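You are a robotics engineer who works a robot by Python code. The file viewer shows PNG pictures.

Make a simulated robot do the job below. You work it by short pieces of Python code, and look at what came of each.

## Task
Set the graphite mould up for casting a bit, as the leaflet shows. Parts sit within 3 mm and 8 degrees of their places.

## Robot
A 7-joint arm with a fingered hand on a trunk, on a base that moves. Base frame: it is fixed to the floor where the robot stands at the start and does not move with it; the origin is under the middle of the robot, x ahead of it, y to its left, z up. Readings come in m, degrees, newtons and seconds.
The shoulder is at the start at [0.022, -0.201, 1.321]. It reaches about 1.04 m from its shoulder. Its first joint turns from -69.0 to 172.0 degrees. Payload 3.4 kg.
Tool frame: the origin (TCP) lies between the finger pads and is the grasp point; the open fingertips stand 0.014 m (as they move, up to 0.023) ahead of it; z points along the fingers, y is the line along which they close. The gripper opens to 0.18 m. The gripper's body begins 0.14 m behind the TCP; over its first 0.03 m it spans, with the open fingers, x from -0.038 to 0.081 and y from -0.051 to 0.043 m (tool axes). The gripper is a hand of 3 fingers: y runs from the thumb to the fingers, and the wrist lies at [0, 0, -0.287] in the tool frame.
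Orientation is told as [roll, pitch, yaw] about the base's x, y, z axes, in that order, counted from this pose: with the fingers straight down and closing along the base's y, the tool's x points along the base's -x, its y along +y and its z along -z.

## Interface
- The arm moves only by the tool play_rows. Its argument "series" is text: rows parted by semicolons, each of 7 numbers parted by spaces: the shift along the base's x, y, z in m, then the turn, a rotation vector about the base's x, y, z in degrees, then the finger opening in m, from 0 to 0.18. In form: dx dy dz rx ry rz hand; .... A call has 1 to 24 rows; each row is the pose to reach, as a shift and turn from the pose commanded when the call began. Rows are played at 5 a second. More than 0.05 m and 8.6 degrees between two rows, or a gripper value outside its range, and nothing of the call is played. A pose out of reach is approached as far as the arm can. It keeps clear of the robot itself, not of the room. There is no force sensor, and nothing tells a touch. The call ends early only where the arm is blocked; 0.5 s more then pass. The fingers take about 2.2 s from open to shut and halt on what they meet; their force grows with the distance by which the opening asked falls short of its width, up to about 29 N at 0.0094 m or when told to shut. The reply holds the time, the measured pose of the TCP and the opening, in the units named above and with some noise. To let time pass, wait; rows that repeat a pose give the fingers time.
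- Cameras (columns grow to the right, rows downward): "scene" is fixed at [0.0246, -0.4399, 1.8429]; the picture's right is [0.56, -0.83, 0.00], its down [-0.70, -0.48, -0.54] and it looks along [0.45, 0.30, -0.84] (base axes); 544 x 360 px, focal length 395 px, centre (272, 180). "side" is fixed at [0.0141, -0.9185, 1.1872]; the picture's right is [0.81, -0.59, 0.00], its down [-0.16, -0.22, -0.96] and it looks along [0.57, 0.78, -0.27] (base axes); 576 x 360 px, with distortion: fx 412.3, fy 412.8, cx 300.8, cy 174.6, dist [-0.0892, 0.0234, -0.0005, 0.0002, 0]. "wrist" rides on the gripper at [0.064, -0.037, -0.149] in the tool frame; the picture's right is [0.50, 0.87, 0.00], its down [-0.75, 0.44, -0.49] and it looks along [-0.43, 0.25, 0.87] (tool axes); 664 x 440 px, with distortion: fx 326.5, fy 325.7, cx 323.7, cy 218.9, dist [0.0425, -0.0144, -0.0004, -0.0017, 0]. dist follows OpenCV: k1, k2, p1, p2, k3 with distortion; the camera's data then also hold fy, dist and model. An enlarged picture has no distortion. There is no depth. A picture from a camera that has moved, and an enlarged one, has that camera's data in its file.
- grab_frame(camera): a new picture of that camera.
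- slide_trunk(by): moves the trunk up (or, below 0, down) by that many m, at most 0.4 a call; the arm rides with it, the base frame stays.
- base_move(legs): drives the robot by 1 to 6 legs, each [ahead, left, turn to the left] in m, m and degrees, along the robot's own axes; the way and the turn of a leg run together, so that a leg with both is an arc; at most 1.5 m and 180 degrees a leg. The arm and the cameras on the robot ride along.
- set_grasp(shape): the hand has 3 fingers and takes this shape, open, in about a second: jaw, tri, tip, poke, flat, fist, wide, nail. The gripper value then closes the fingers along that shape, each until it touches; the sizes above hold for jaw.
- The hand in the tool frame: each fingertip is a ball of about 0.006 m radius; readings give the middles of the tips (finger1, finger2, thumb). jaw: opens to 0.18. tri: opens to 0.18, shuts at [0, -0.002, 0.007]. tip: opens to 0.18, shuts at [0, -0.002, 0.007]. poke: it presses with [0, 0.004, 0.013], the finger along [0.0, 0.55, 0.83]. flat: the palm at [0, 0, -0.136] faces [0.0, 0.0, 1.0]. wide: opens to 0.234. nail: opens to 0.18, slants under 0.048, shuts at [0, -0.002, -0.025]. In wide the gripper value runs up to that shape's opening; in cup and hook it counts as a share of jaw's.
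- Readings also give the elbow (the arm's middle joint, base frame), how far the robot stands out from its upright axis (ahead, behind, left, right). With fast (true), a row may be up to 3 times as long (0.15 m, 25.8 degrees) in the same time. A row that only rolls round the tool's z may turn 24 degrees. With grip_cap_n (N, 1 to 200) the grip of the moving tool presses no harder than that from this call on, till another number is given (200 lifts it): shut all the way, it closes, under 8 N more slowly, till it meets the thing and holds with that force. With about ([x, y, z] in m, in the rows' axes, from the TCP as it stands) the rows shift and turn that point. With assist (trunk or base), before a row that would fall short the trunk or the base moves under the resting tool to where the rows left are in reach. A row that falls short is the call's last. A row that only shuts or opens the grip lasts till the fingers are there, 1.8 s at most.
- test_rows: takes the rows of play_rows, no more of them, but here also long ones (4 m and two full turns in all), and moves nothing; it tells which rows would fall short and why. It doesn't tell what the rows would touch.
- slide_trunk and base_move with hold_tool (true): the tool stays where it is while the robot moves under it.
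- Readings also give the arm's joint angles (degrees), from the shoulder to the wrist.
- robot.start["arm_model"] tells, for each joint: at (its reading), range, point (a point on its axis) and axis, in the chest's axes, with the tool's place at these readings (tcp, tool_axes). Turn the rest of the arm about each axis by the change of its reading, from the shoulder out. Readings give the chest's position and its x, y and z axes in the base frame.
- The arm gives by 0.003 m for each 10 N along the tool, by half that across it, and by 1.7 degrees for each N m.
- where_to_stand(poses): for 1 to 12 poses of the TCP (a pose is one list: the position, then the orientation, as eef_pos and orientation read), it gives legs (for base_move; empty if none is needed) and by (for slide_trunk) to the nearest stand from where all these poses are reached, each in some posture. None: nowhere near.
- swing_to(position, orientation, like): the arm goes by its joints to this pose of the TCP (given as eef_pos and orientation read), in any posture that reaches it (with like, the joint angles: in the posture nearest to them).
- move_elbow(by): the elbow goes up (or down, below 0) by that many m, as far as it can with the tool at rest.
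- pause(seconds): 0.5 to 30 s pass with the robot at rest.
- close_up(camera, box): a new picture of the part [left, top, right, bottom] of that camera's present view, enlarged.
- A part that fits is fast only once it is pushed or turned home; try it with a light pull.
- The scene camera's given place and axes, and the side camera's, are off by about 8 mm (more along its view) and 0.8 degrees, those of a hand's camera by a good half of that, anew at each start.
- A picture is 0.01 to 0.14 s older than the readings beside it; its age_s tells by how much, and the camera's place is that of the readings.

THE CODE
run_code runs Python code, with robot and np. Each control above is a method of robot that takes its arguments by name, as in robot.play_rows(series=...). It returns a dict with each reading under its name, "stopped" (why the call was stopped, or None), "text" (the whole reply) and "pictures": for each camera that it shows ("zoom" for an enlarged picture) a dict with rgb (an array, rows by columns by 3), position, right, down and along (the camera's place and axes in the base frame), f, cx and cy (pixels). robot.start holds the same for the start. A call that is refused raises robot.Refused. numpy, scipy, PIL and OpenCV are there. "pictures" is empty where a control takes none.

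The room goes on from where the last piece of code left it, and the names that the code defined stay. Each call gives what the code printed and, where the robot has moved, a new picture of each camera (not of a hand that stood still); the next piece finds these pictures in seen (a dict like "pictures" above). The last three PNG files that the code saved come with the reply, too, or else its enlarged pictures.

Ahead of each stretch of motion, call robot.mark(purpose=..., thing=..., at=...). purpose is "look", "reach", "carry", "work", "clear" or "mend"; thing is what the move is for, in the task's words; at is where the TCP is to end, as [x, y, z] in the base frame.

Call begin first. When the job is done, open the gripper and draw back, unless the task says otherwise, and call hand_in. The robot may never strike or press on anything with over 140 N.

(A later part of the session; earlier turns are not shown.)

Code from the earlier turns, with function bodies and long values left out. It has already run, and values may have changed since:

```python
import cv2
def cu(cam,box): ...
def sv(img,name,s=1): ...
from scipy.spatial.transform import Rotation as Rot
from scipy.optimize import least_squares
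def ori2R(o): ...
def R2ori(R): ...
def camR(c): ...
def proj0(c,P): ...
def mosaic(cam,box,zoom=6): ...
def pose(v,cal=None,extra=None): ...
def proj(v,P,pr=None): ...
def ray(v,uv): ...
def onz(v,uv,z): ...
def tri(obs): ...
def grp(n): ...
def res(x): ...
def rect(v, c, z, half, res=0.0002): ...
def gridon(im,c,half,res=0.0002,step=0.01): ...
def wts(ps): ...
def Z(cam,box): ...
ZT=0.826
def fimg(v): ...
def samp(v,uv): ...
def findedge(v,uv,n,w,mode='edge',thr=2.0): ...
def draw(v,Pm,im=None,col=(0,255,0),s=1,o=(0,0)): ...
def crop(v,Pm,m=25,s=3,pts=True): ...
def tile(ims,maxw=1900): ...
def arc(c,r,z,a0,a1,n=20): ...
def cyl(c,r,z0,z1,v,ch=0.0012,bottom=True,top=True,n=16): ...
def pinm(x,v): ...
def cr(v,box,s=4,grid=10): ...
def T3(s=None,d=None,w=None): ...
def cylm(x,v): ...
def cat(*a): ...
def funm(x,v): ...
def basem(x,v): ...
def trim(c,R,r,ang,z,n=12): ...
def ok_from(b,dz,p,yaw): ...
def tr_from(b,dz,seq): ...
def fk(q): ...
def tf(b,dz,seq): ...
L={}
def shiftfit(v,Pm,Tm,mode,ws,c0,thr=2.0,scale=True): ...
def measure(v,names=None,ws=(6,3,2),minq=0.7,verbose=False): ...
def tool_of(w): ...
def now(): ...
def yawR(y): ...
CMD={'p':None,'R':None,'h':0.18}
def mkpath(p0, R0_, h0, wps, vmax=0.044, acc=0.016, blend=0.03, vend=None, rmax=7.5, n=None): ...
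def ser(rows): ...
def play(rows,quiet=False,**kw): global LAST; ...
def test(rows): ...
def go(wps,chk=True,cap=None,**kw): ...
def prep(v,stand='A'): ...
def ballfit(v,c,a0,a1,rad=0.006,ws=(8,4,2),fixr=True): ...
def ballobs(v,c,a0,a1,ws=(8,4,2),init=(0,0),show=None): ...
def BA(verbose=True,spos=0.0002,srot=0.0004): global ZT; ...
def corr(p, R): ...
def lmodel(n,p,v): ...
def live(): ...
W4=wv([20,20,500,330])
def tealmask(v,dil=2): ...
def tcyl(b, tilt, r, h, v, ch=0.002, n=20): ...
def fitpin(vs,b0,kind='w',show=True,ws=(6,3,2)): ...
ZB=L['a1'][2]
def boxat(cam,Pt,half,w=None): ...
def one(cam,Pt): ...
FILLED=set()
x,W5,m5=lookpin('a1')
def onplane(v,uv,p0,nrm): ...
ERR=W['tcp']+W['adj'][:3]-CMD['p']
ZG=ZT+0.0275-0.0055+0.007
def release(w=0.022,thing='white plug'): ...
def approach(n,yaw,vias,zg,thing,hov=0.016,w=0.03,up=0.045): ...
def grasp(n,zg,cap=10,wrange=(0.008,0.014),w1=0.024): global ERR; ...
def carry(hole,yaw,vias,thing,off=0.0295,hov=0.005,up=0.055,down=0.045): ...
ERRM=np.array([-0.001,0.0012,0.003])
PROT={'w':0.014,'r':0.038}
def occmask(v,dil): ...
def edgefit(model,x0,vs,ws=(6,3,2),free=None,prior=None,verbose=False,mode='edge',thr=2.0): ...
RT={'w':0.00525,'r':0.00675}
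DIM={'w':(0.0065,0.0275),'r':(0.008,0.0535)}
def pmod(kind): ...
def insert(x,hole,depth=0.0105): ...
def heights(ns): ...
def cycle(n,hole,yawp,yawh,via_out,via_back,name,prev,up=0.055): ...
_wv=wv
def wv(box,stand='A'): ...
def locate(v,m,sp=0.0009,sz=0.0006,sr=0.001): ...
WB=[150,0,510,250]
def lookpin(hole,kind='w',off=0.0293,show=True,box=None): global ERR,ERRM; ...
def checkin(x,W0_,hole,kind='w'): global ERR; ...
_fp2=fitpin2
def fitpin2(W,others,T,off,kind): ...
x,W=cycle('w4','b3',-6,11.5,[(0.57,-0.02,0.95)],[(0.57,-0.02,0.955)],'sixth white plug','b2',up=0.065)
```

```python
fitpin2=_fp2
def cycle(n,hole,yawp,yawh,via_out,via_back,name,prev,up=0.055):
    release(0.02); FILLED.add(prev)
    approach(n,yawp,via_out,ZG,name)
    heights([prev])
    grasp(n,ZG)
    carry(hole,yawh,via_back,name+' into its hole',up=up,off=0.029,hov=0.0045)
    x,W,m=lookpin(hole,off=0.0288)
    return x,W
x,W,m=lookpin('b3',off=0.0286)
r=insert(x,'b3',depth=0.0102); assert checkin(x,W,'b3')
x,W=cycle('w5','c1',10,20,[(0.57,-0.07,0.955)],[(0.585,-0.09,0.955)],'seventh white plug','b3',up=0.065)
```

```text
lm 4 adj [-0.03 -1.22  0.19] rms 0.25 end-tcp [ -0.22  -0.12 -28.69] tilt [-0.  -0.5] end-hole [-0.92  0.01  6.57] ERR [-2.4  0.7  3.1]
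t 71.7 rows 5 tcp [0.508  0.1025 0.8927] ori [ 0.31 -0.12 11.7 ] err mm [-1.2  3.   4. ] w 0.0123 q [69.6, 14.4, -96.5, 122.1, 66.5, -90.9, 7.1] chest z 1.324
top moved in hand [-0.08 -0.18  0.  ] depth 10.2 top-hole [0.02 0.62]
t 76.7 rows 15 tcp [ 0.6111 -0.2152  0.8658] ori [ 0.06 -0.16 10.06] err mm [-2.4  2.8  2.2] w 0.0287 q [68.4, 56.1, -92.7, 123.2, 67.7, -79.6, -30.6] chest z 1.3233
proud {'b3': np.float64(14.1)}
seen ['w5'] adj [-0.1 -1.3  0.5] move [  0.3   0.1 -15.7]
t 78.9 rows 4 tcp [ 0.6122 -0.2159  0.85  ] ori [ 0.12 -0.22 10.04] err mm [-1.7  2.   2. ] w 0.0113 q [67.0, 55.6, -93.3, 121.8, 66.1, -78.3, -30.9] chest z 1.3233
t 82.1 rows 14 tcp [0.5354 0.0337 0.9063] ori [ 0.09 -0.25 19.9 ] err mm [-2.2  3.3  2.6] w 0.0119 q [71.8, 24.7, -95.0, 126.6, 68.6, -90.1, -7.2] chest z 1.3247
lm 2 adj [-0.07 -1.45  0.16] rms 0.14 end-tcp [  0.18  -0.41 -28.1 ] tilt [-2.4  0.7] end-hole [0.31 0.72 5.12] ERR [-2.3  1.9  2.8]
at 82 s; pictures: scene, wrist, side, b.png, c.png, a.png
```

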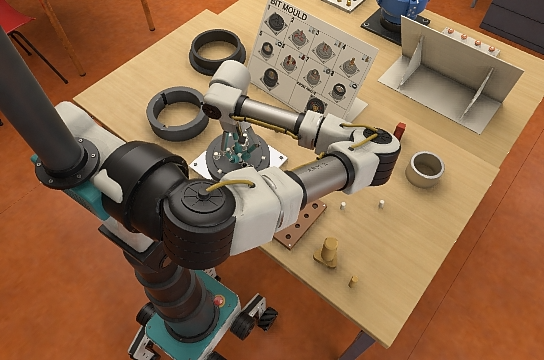

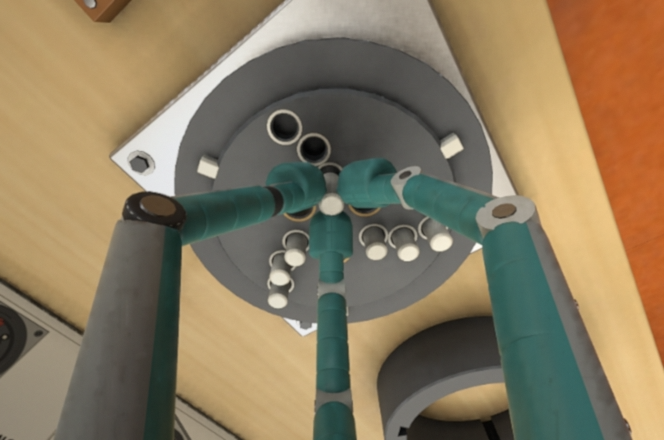

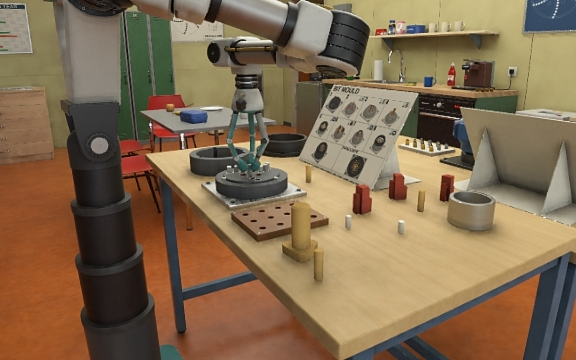

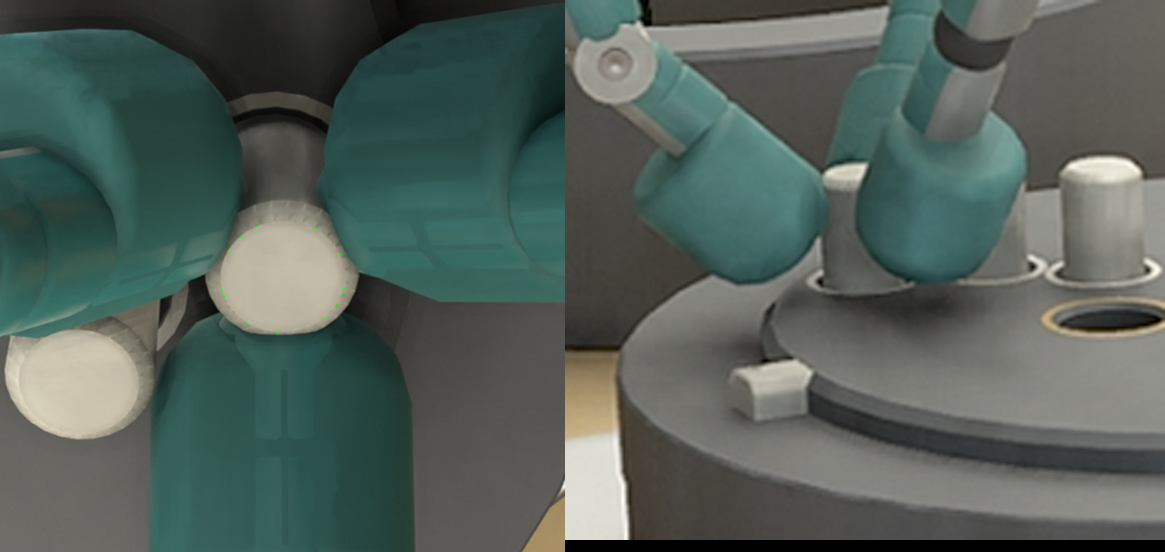

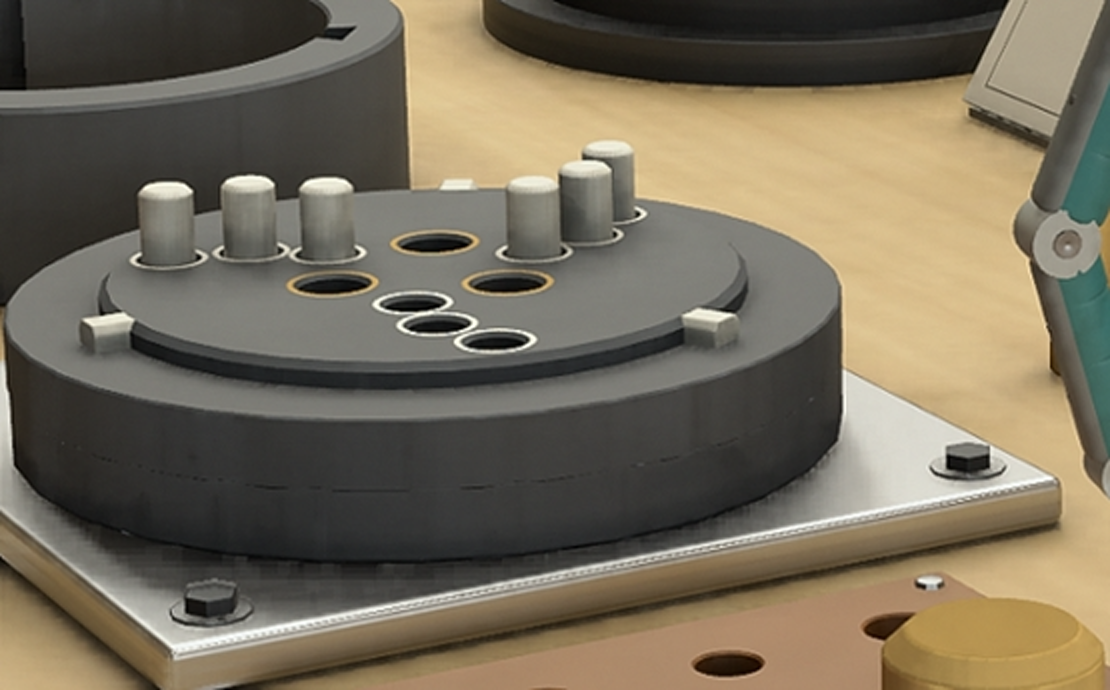

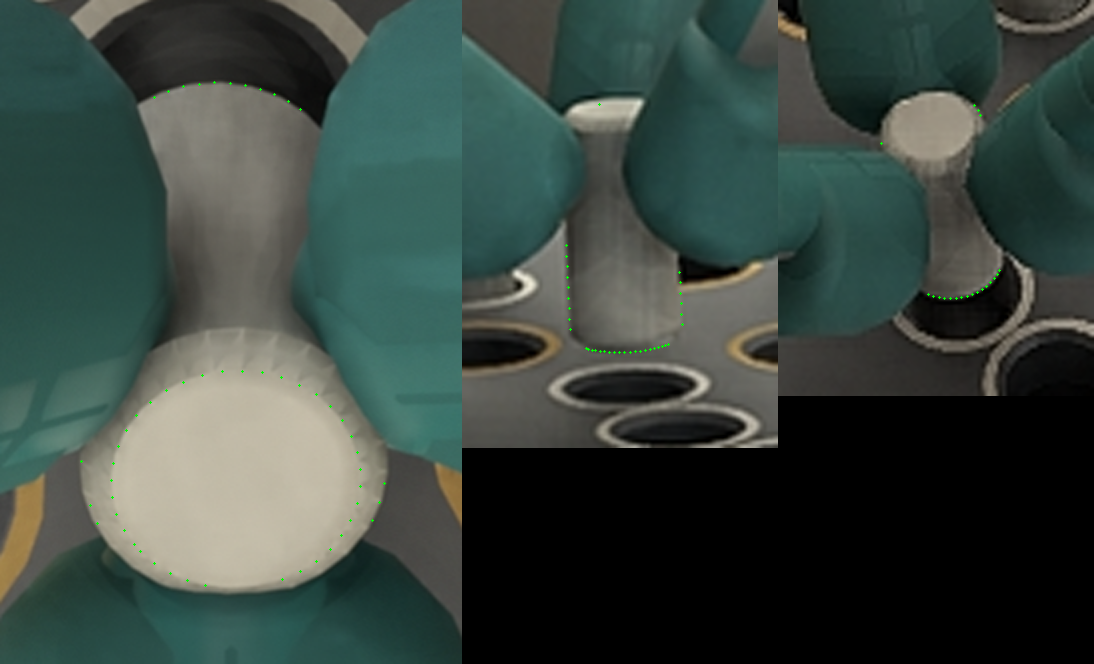

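```python
C=np.mean([L[n] for n in L if grp(n)=='base'],0)
def mouldedges(v):
    out=[arc(C,0.0751,ZB,0,6.27,150)]
    for n in L:
        if grp(n)!='base': continue
        k='r' if n[0]=='y' else 'w'
        out.append(arc(L[n],0.0108 if k=='r' else 0.0093,ZB,0,6.15,36))
        if n in FILLED: out.append(arc(L[n],RT[k],ZB+PROT[k],0,6.1,24))
    return cat(*out)
def locate2(W,edges=None,ws=(8,4,2),show=False,sp=0.0012,sz=0.0007):
    Pm,Tm=edges or mouldedges(W); tealmask(W,6); e0=W['adj'].copy()
    md=lambda y,v:(Pm-y[:3],Tm)
    y=edgefit(md,np.zeros(3),[W],ws=ws,prior=lambda y:y/np.array([sp,sp,sz]),thr=1.0)
    W['adj']=e0+np.r_[y,0,0,0]
    if show: sv(draw(W,Pm),'d.png')
    return W['adj']
e1=W['adj'].copy(); W['adj']=W['adj0'].copy(); print(e1*1000,locate2(W)*1000); W['adj']=e1
_loc=locate
def locmould(W,skip=()):
    m=measure(W,[n for n in L if grp(n)=='base' and n not in FILLED and n not in skip],ws=(14,6,3,2),minq=0.55)
    if m: _loc(W,m)
    if len(m)<3: locate2(W,ws=(4,2) if m else (10,5,3,2))
    return W['adj'],m
def lookpin(hole,kind='w',off=0.0288,show=True,box=None):
    global ERRM,ERR
    ERR=ERRM
    W=wv(box or WBB); e,m=locmould(W); T=W['tcp']+e[:3]; b0=T-[0,0,off]
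    x,ims=fitpin2(W,[one('side',b0),one('scene',b0)],T,off,kind); ERRM=ERR=T-CMD['p']
    print('lm',len(m),'adj',(e[:3]*1000).round(2),'end-tcp',((x[:3]-T)*1000).round(2),'tilt',np.degrees(x[3:]).round(1),'end-hole',((x[:3]-L[hole])*1000).round(2),'ERR',(ERR*1000).round(1))
    if show: sv(tile(ims),'a.png')
    return x,W,m
def checkin(x,W0_,hole,kind='w',mind=0.008):
    global ERR
    W=wv(WBB); e,m=locmould(W,[hole]); T=W['tcp']+e[:3]; T0=W0_['tcp']+W0_['adj'][:3]; r_,h_=DIM[kind]
    top0=x[:3]+Rot.from_rotvec([x[3],x[4],0]).as_matrix()[:,2]*h_-T0
    tealmask(W,4); md=lambda y,v: arc(T[:2]+y[:2],RT[kind],T[2]+y[2],0,6.2,60)
    y=edgefit(md,top0,[W],ws=(10,5,3,2),free=[0,1],thr=1.0); ERR=T-CMD['p']
    depth=ZB-(T[2]+top0[2]-h_)
    print('top moved in hand',((y-top0)*1000).round(2),'depth %.1f'%(depth*1000),'top-hole',((T+y-L[hole])[:2]*1000).round(2))
    sv(tile([crop(W,md(y,W)[0],m=220,s=1),cr(one('side',L[hole]+[0,0,0.01]),[180,60,380,280],3,0)]),'b.png')
    return np.abs(y-top0).max()<0.0012 and depth>mind
WBB=[170,20,500,320]
r=insert(x,'c1',depth=0.0102); assert checkin(x,W,'c1')
x,W=cycle('w6','c2',-6,-12,[(0.59,-0.12,0.96)],[(0.595,-0.13,0.96)],'eighth white plug','c1',up=0.07)
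```

```text
[-0.0733 -1.4501  0.161  -0.0021 -0.0094  0.0714] [ 0.0167 -1.3151 -0.3609  0.      0.      0.    ]
t 83.5 rows 5 tcp [0.5361 0.0316 0.8905] ori [ 0.14 -0.29 19.93] err mm [-1.   2.4  2.1] w 0.012 q [70.5, 25.0, -96.2, 126.0, 66.5, -89.1, -7.6] chest z 1.3247
top moved in hand [0.11 0.01 0.  ] depth 10.3 top-hole [0.07 0.13]
t 88.1 rows 15 tcp [ 0.5968 -0.2909  0.8669] ori [ 0.24  0.11 -6.28] err mm [-2.9  2.9  3. ] w 0.0286 q [67.5, 65.9, -91.8, 124.1, 69.0, -76.9, -22.9] chest z 1.3238
proud {'c1': np.float64(13.7)}
seen ['w6'] adj [ 0.81 -0.95 -0.09] move [ -0.4  -0.6 -16.2]
t 90.3 rows 4 tcp [ 0.5969 -0.2919  0.8496] ori [ 0.12  0.07 -6.33] err mm [-2.5  2.4  1.8] w 0.0092 q [65.8, 65.4, -92.5, 122.8, 67.2, -75.3, -22.9] chest z 1.3238
t 93.8 rows 15 tcp [0.5321 0.0118 0.9068] ori [  0.26   0.07 -11.86] err mm [-1.5  1.   2.8] w 0.0096 q [70.1, 28.0, -93.5, 129.1, 67.7, -91.3, 23.3] chest z 1.3233
lm 1 adj [-1.05  0.51 -0.55] end-tcp [  0.15   0.43 -28.29] tilt [0.6 1.4] end-hole [-0.08  0.1   4.67] ERR [-2.5  1.5  2.2]
at 94 s; pictures: scene, wrist, side, b.png, c.png, a.png
```

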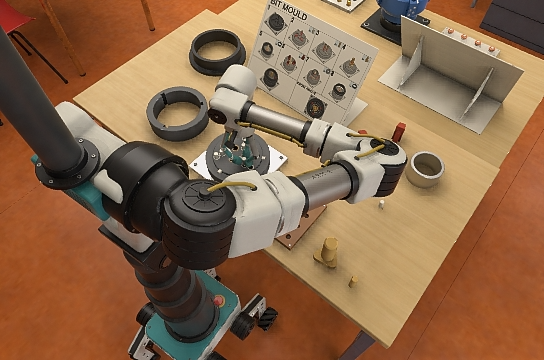

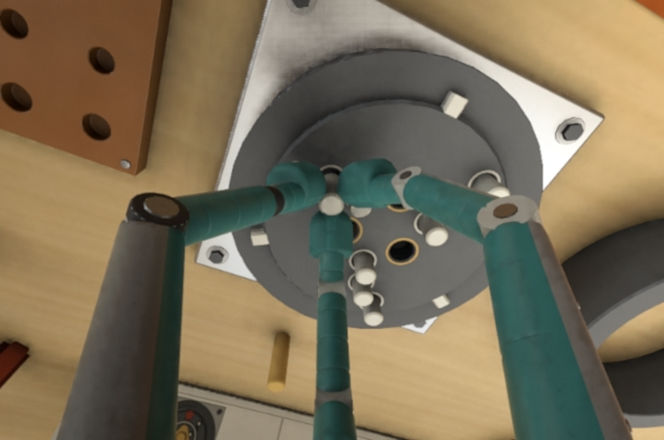

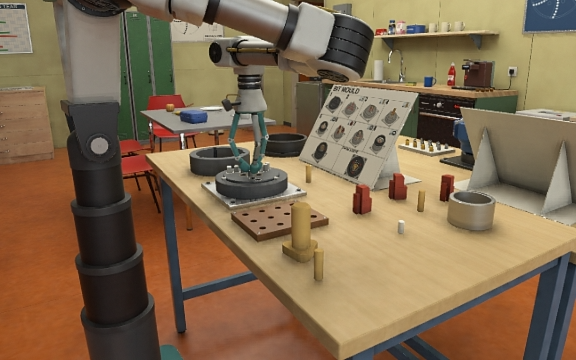

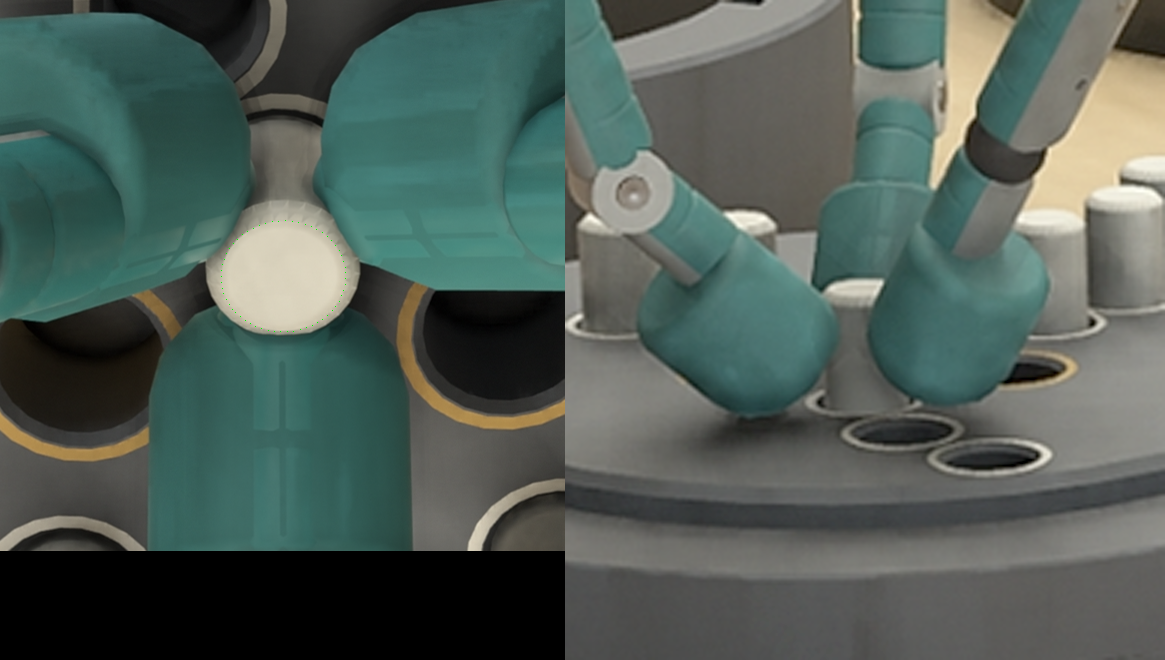

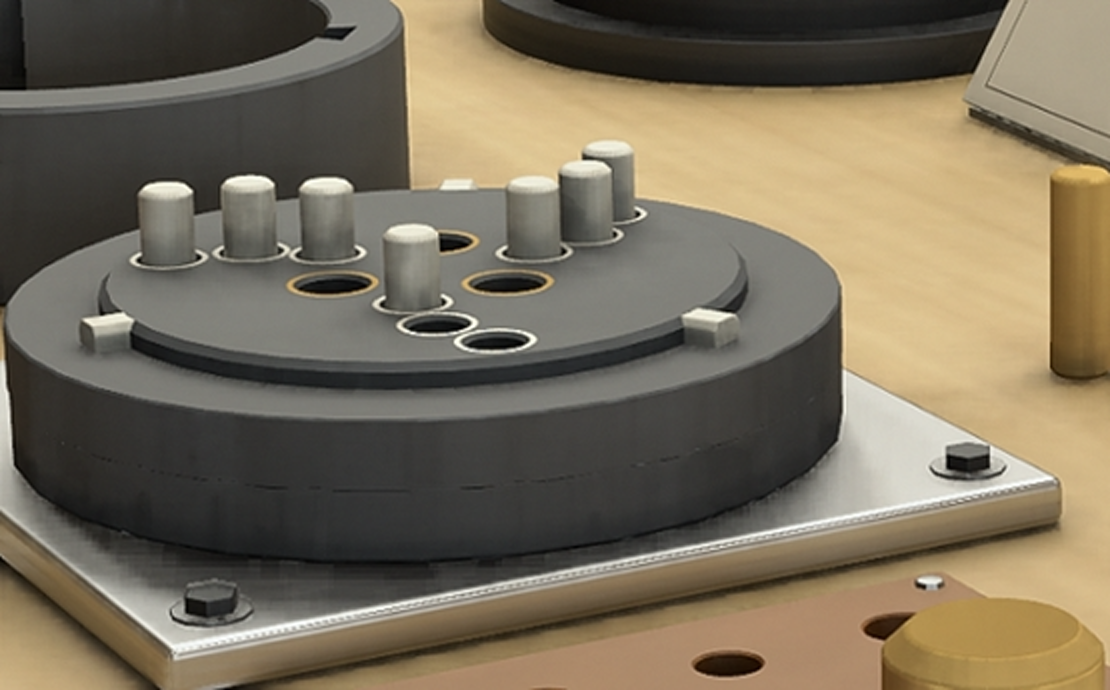

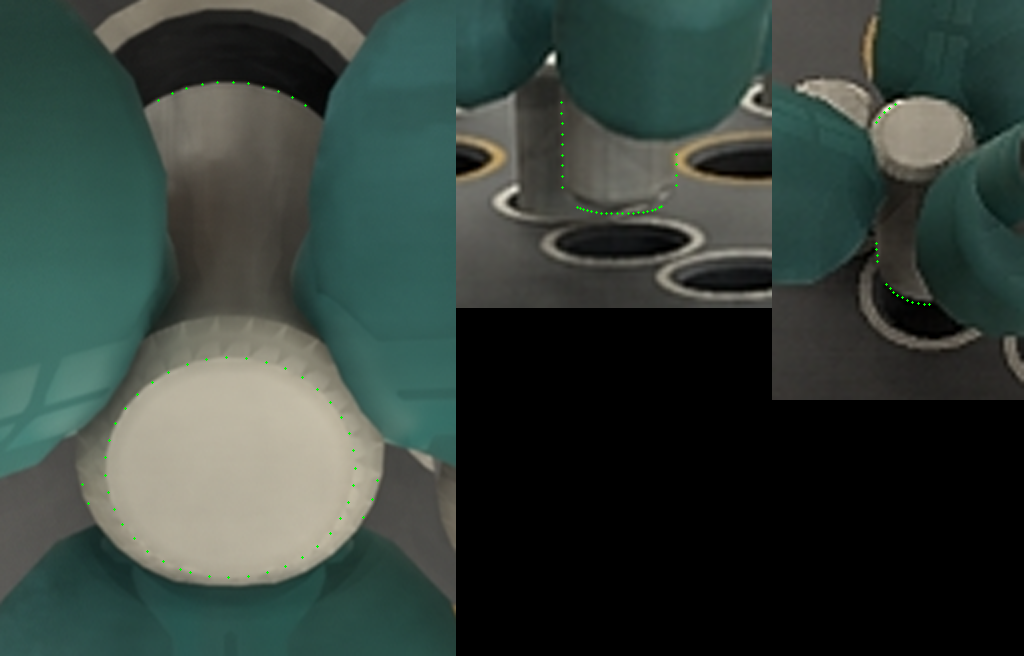

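```python
r=insert(x,'c2',depth=0.010); assert checkin(x,W,'c2')
x,W=cycle('w7','c3',0,11.5,[(0.61,-0.17,0.965)],[(0.62,-0.19,0.965)],'ninth white plug','c2',up=0.075)
```

```text
t 95.1 rows 4 tcp [0.5319 0.0141 0.8911] ori [  0.25  -0.08 -11.83] err mm [-1.5  3.2  1.7] w 0.0097 q [68.8, 27.8, -94.7, 128.1, 65.7, -90.3, 22.8] chest z 1.3232
top moved in hand [-0.19  0.51  0.  ] depth 10.9 top-hole [0.36 0.38]
t 100.4 rows 17 tcp [ 0.6688 -0.3817  0.8662] ori [-0.02  0.07 -0.35] err mm [-1.1  1.5  0.9] w 0.0289 q [69.1, 65.4, -89.0, 106.6, 75.7, -75.3, -46.6] chest z 1.3239
proud {'c2': np.float64(13.7)}
seen ['w7'] adj [-1.06 -0.19  0.26] move [ -0.1   0.3 -15.8]
t 102.5 rows 4 tcp [ 0.6693 -0.3808  0.8501] ori [ 0.05  0.07 -0.33] err mm [-0.4  2.   0.7] w 0.0089 q [67.8, 64.6, -89.4, 105.4, 74.8, -73.8, -46.7] chest z 1.3239
t 106.5 rows 17 tcp [ 0.5365 -0.0069  0.9072] ori [ 0.42  0.02 11.36] err mm [-1.4  1.5  2.6] w 0.0095 q [71.3, 31.0, -94.6, 130.1, 68.1, -89.5, -1.5] chest z 1.3249
lm 2 adj [-0.65 -0.78 -0.62] end-tcp [  0.08   0.47 -29.09] tilt [-1.4  0.9] end-hole [ 0.57 -0.39  4.17] ERR [-2.   0.7  2. ]
at 107 s; pictures: scene, wrist, side, b.png, c.png, a.png
```

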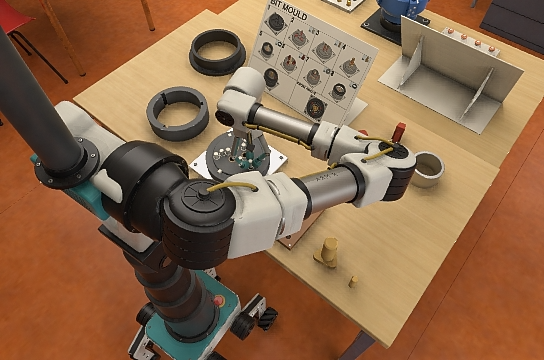

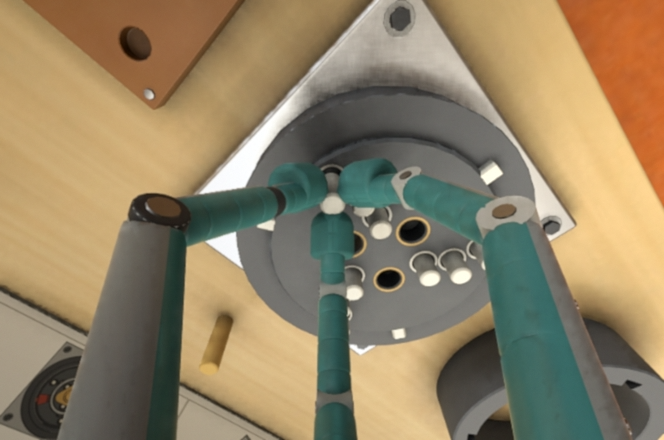

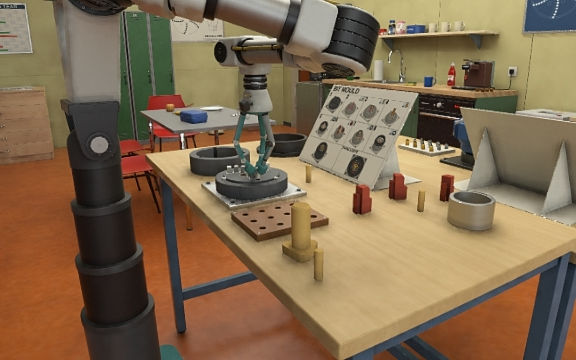

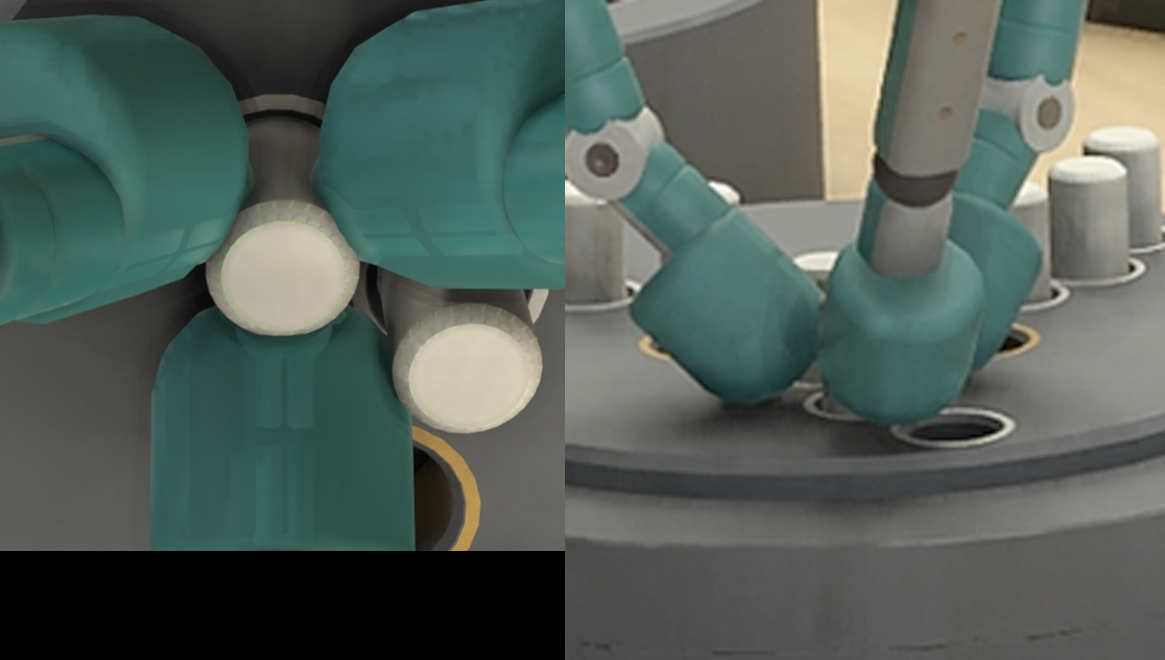

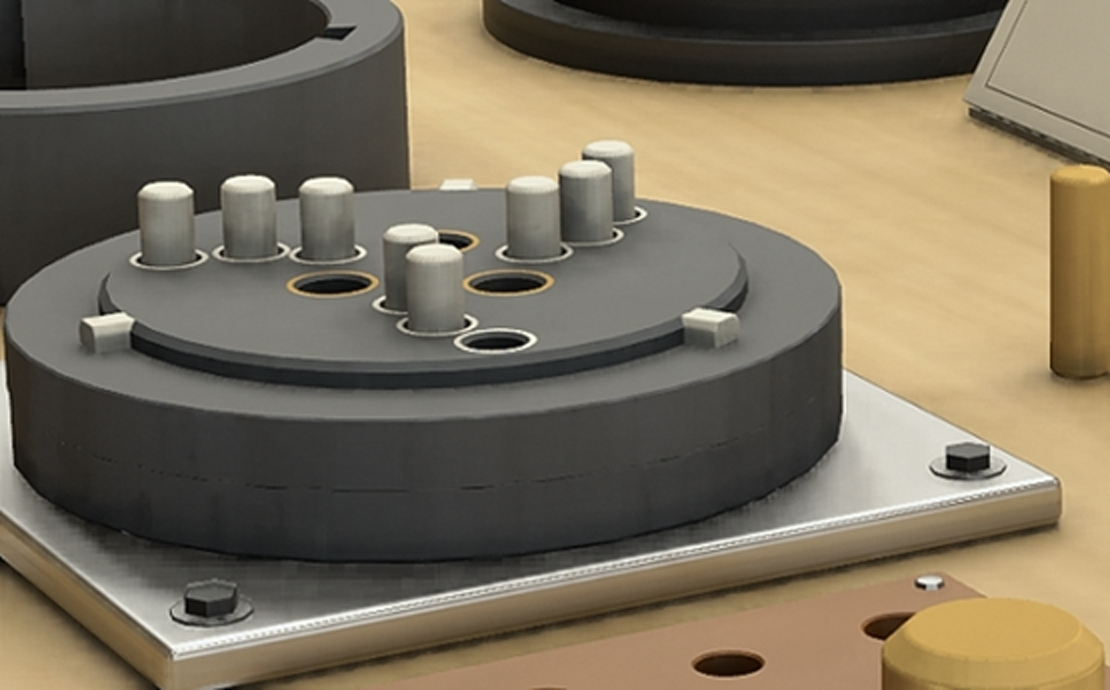

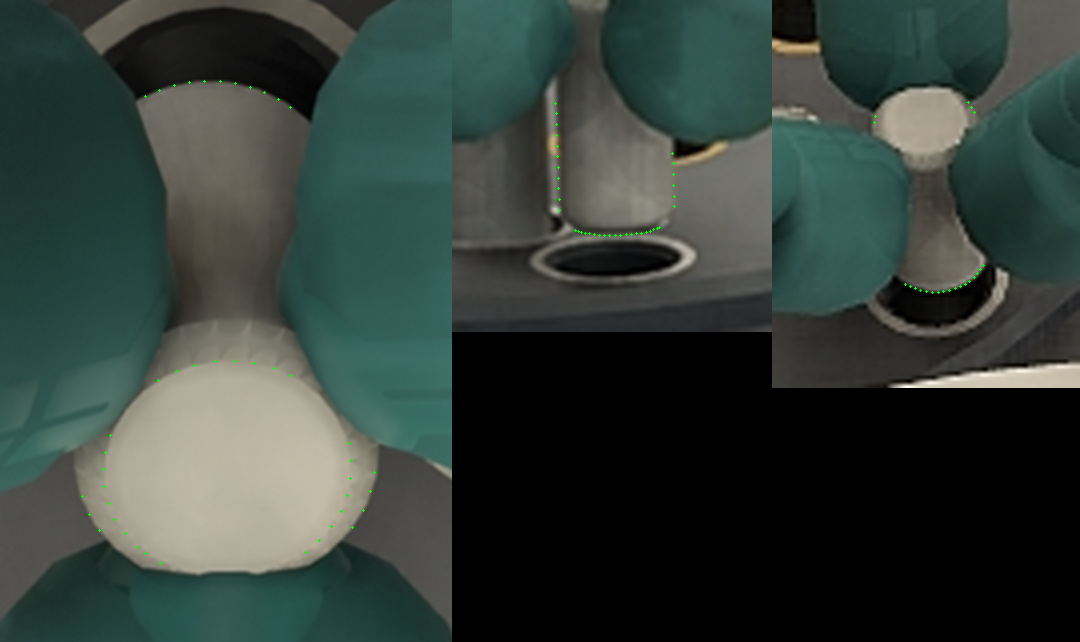

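```python
r=insert(x,'c3',depth=0.010); assert checkin(x,W,'c3')
ROFF=0.0535-0.0065+0.007; ZGR=ZT+ROFF
release(0.02); FILLED.add('c3')
approach('r1',8,[(0.63,0.01,0.95)],ZGR,'first yellow rod',w=0.033)
heights(['c3'])
grasp('r1',ZGR,wrange=(0.011,0.017),w1=0.027)
carry('y1',8,[(0.66,0.05,0.975)],'first yellow rod into its hole',up=0.085,off=ROFF,hov=0.005,down=0.035)
x,W,m=lookpin('y1','r',off=ROFF)
```

```text
t 107.7 rows 4 tcp [ 0.5359 -0.0067  0.8931] ori [ 0.15 -0.04 11.4 ] err mm [-1.2  1.6  2.7] w 0.0094 q [70.1, 30.7, -95.7, 129.0, 66.3, -88.8, -1.8] chest z 1.3249
top moved in hand [ 0.21 -0.12  0.  ] depth 9.6 top-hole [0.66 1.26]
t 111.9 rows 12 tcp [0.7306 0.0306 0.8914] ori [ 0.04 -0.08  8.1 ] err mm [-0.7  2.4  2.1] w 0.032 q [74.5, 16.7, -90.4, 90.1, 74.4, -85.2, -23.9] chest z 1.3242
proud {'c3': np.float64(14.4)}
seen ['r1'] adj [-0.8  -0.69  0.15] move [ -0.3  -0.  -15.9]
t 113.9 rows 4 tcp [0.7296 0.0304 0.8744] ori [ 0.05 -0.02  8.11] err mm [-1.5  2.3  1. ] w 0.0119 q [73.2, 16.5, -91.1, 89.1, 73.2, -84.0, -24.3] chest z 1.3242
t 116.8 rows 12 tcp [0.5657 0.075  0.9338] ori [ 0.12 -0.1   8.16] err mm [-1.8  1.1  3.5] w 0.0128 q [75.0, 18.1, -91.9, 119.1, 73.7, -91.4, 3.0] chest z 1.3233
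lm 3 adj [-0.63 -0.2  -0.83] end-tcp [ -0.06  -0.88 -53.32] tilt [-0.6  0.1] end-hole [-0.45 -0.69  6.36] ERR [-2.4  0.9  2.7]
at 117 s; pictures: scene, wrist, side, b.png, c.png, a.png
```

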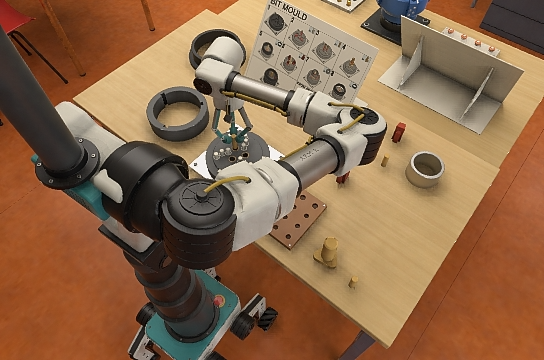

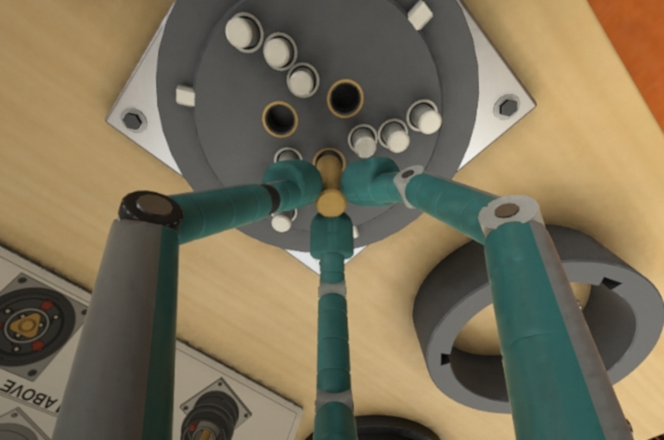

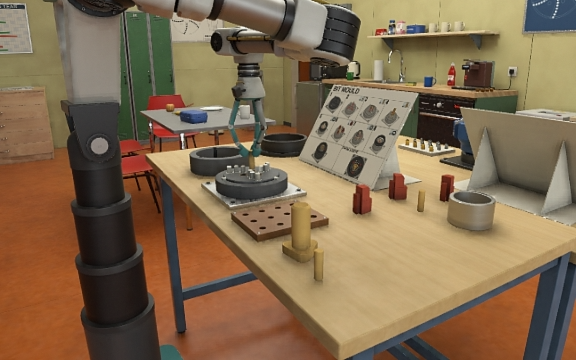

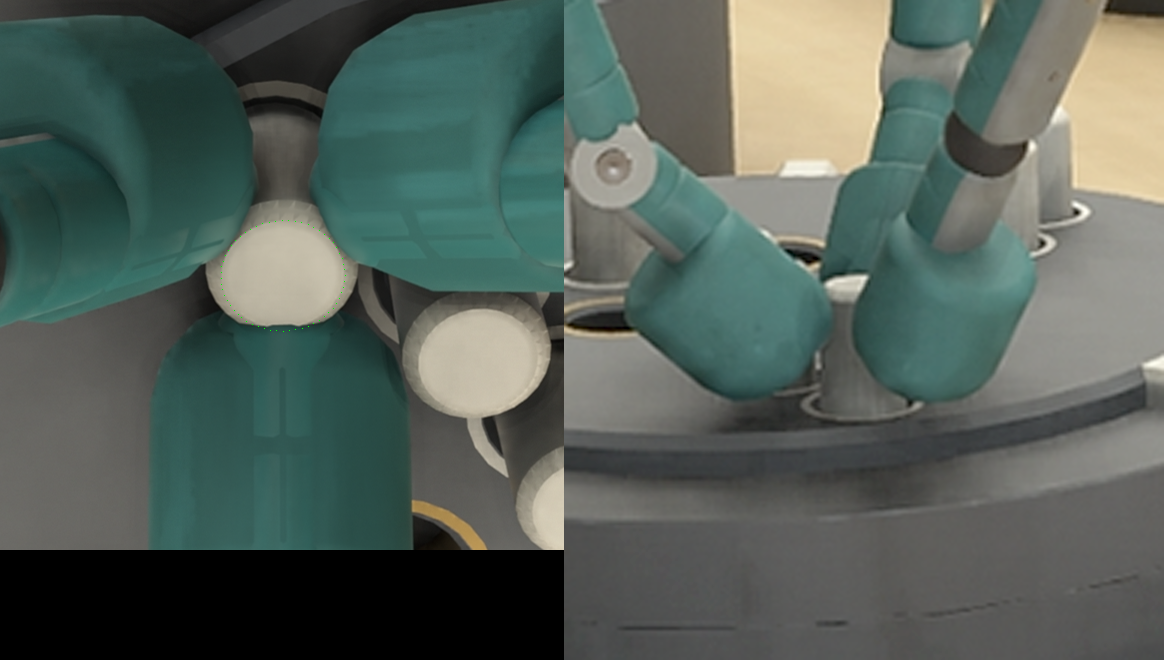

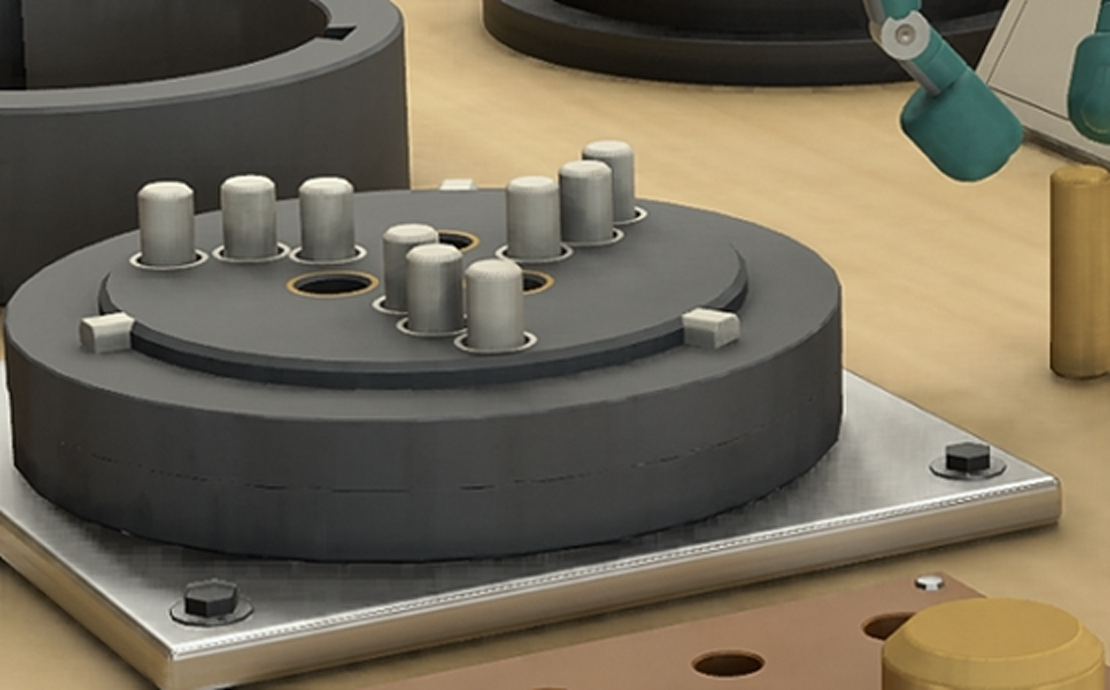

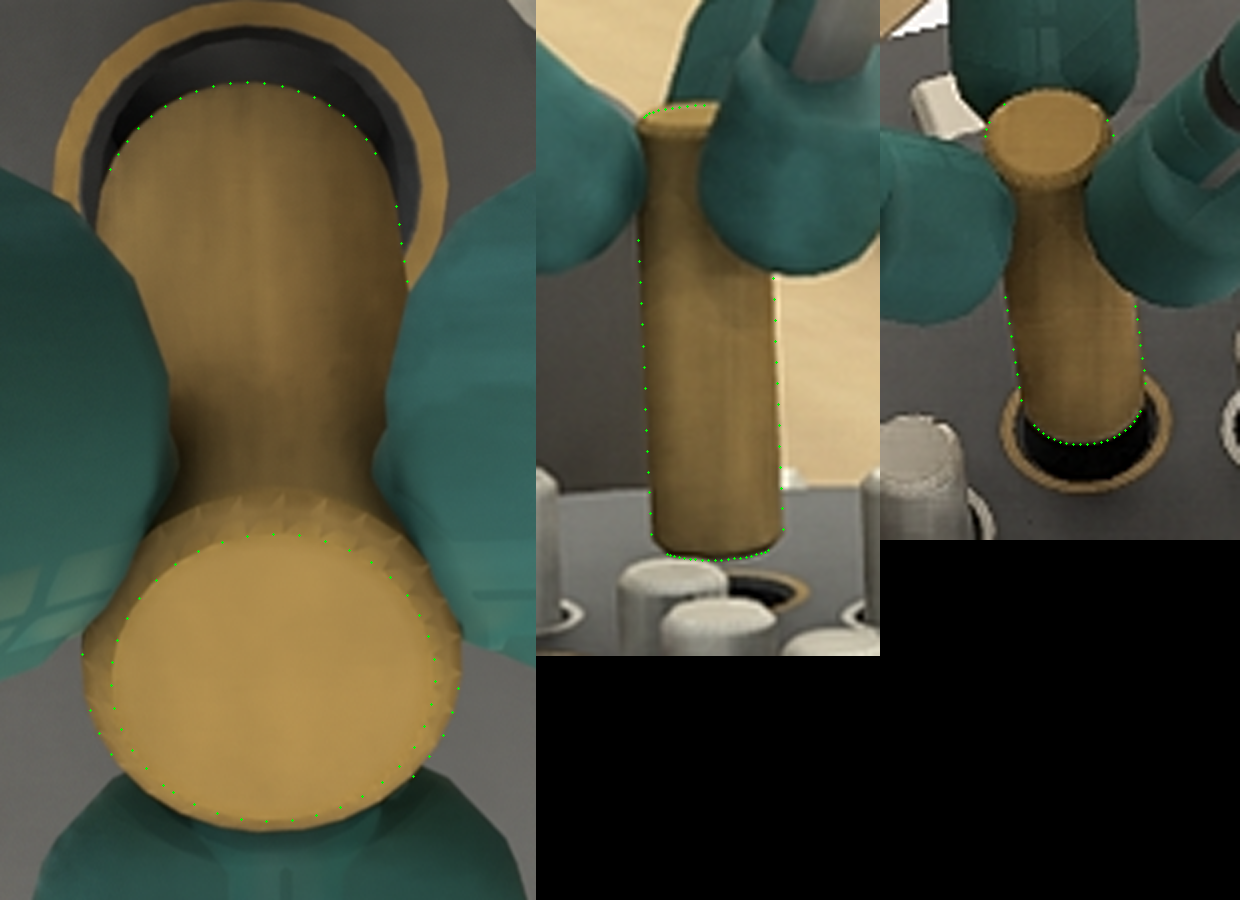

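```python
r=insert(x,'y1',depth=0.013); assert checkin(x,W,'y1','r',0.011)
release(0.024,'yellow rod'); FILLED.add('y1')
approach('r2',-5,[(0.67,-0.08,0.975)],ZGR,'second yellow rod',w=0.033)
D=mosaic('side',[215,135,290,200]); Sx=one('scene',L['y1']+[0,0,0.02])
md=lambda x,v: cyl(x[:2],0.008,ZB+0.016,x[2],v,ch=0.0015,bottom=False)
xx=edgefit(md,[*L['y1'][:2],ZB+0.037],[D,Sx],ws=(8,4,2)); print((xx-L['y1'])*1000); sv(draw(D,md(xx,D)[0]),'c.png',2)
```

```text
t 118.1 rows 5 tcp [0.5667 0.0775 0.9124] ori [ 0.05 -0.07  8.08] err mm [-1.2  3.   1.5] w 0.0128 q [73.4, 17.8, -93.4, 117.8, 71.5, -90.2, 2.4] chest z 1.3233
top moved in hand [0.03 0.04 0.  ] depth 13.5 top-hole [0.36 1.02]
t 124.0 rows 18 tcp [ 0.807  -0.3241  0.8922] ori [ 0.17  0.05 -5.  ] err mm [-1.5  1.   2.8] w 0.0319 q [74.6, 43.9, -85.9, 79.2, 79.9, -81.1, -49.2] chest z 1.323
[ 1.8739  2.2044 33.7447]
at 124 s; pictures: scene, wrist, side, b.png, c.png
```

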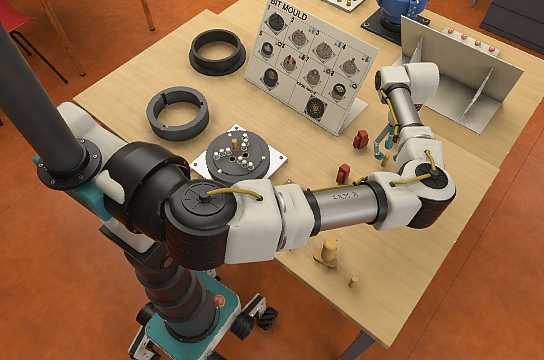

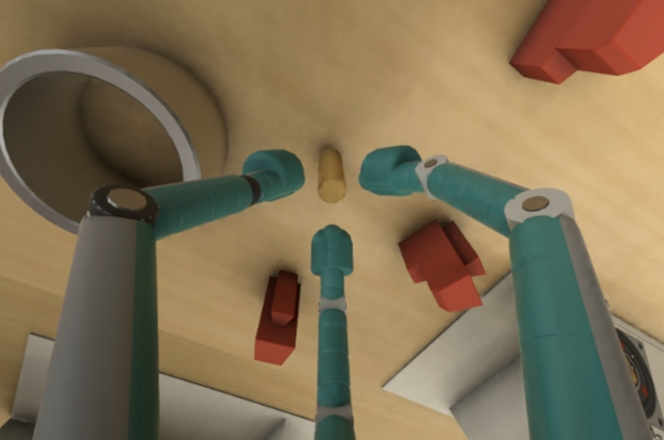

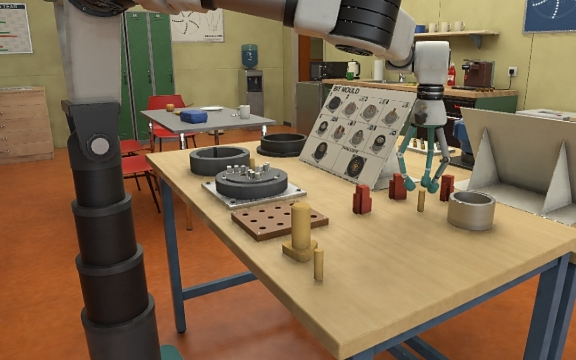

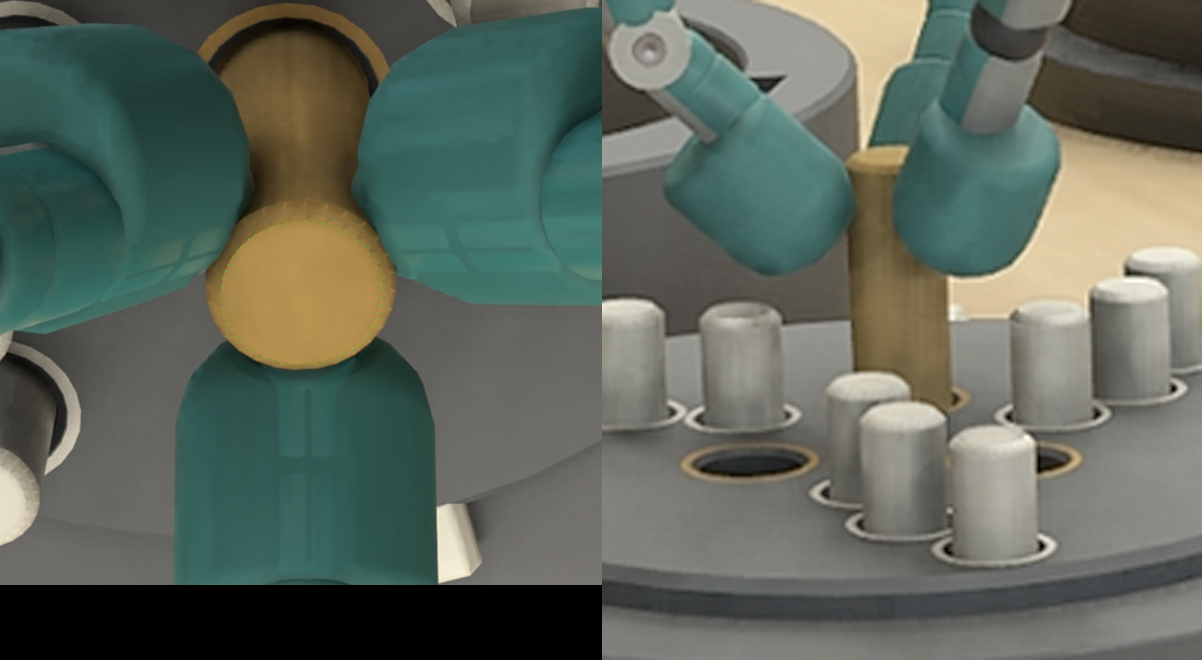

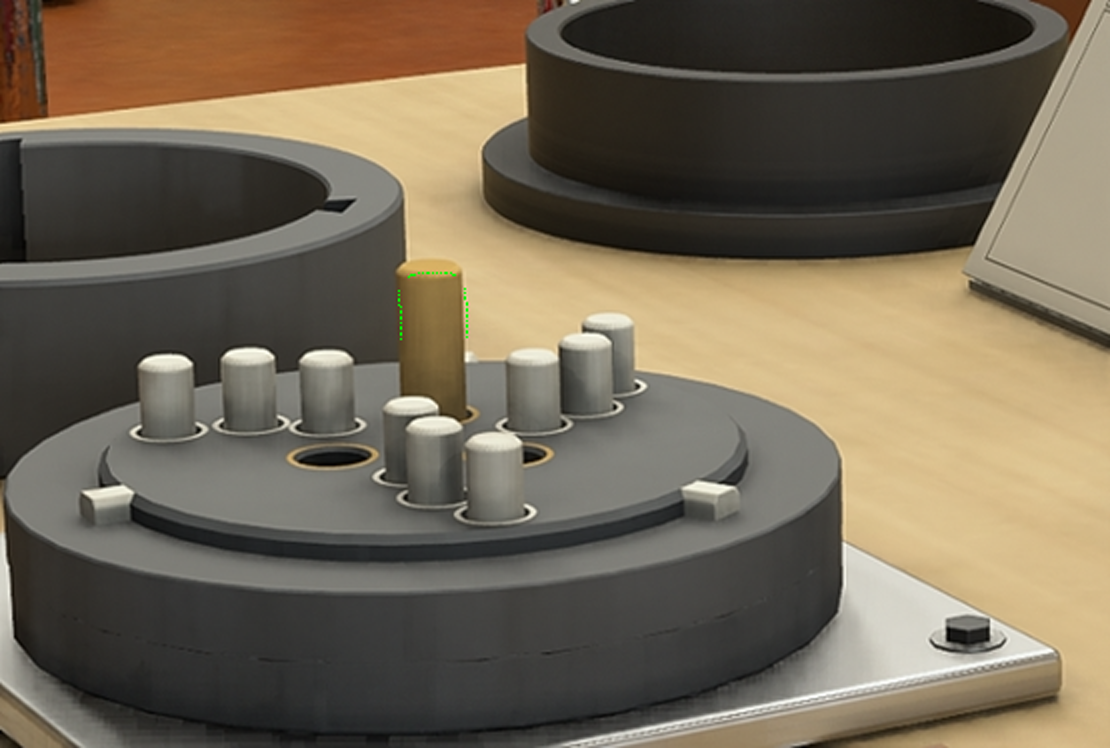

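```python
def rodfit(n,vs,h0=0.039):
    def md(x,v):
        ax=Rot.from_rotvec([x[1],x[2],0]).as_matrix()[:,2]; b=L[n]-ax*(0.0535-x[0])+np.r_[ax[:2],0]*0.007
        Pm,Tm=tcyl(b,x[1:3],0.008,0.0535,v,ch=0.0015); k=np.r_[8:20,28:60]; return Pm[k],Tm[k]
    xx=edgefit(md,[h0,0,0],vs,ws=(4,2,1.5),prior=lambda x:x[1:]/0.05); return xx,[crop(v,md(xx,v)[0],s=4) for v in vs]
xx,ims=rodfit('y1',[D,Sx]); print(xx[0]*1000,np.degrees(xx[1:]))
# depth of a yellow hole from its floor edge
for v,n in ((W4,'y2'),(W5,'y2')):
    v.pop('mask',None); cp=pose(v)[0]; a=np.arctan2(*(L[n]-cp)[[1,0]])
    im=rect(v,L[n],L[n][2],0.0125,0.00005); im=(255*(im/255.)**0.5).astype(np.uint8)
    for d,col in ((0.0135,(255,0,0)),(0.0155,(0,255,0)),(0.0175,(0,128,255))):
        q=onz(v,proj(v,arc(L[n],0.0082,L[n][2]-d,a-1,a+1,12)[0]),L[n][2])
        for p_ in q: cv2.circle(im,(int(250-(p_[1]-L[n][1])/0.00005),int(250-(p_[0]-L[n][0])/0.00005)),1,col,-1)
    ims.append(im)
sv(tile(ims),'a.png')
WK=wv([0,0,664,380]); mk=measure(WK,['r2'],ws=(16,8,3,2),minq=0.45); print(mk,locate(WK,mk))
```

```text
37.73159827726082 [-0.0279 -0.3186]
{'r2': array([1938.9768, 1025.7888])} (array([-0.0007, -0.0003, -0.0005, -0.    ,  0.    ,  0.    ]), np.float64(0.04224026821649362))
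at 124 s; pictures: a.png
```

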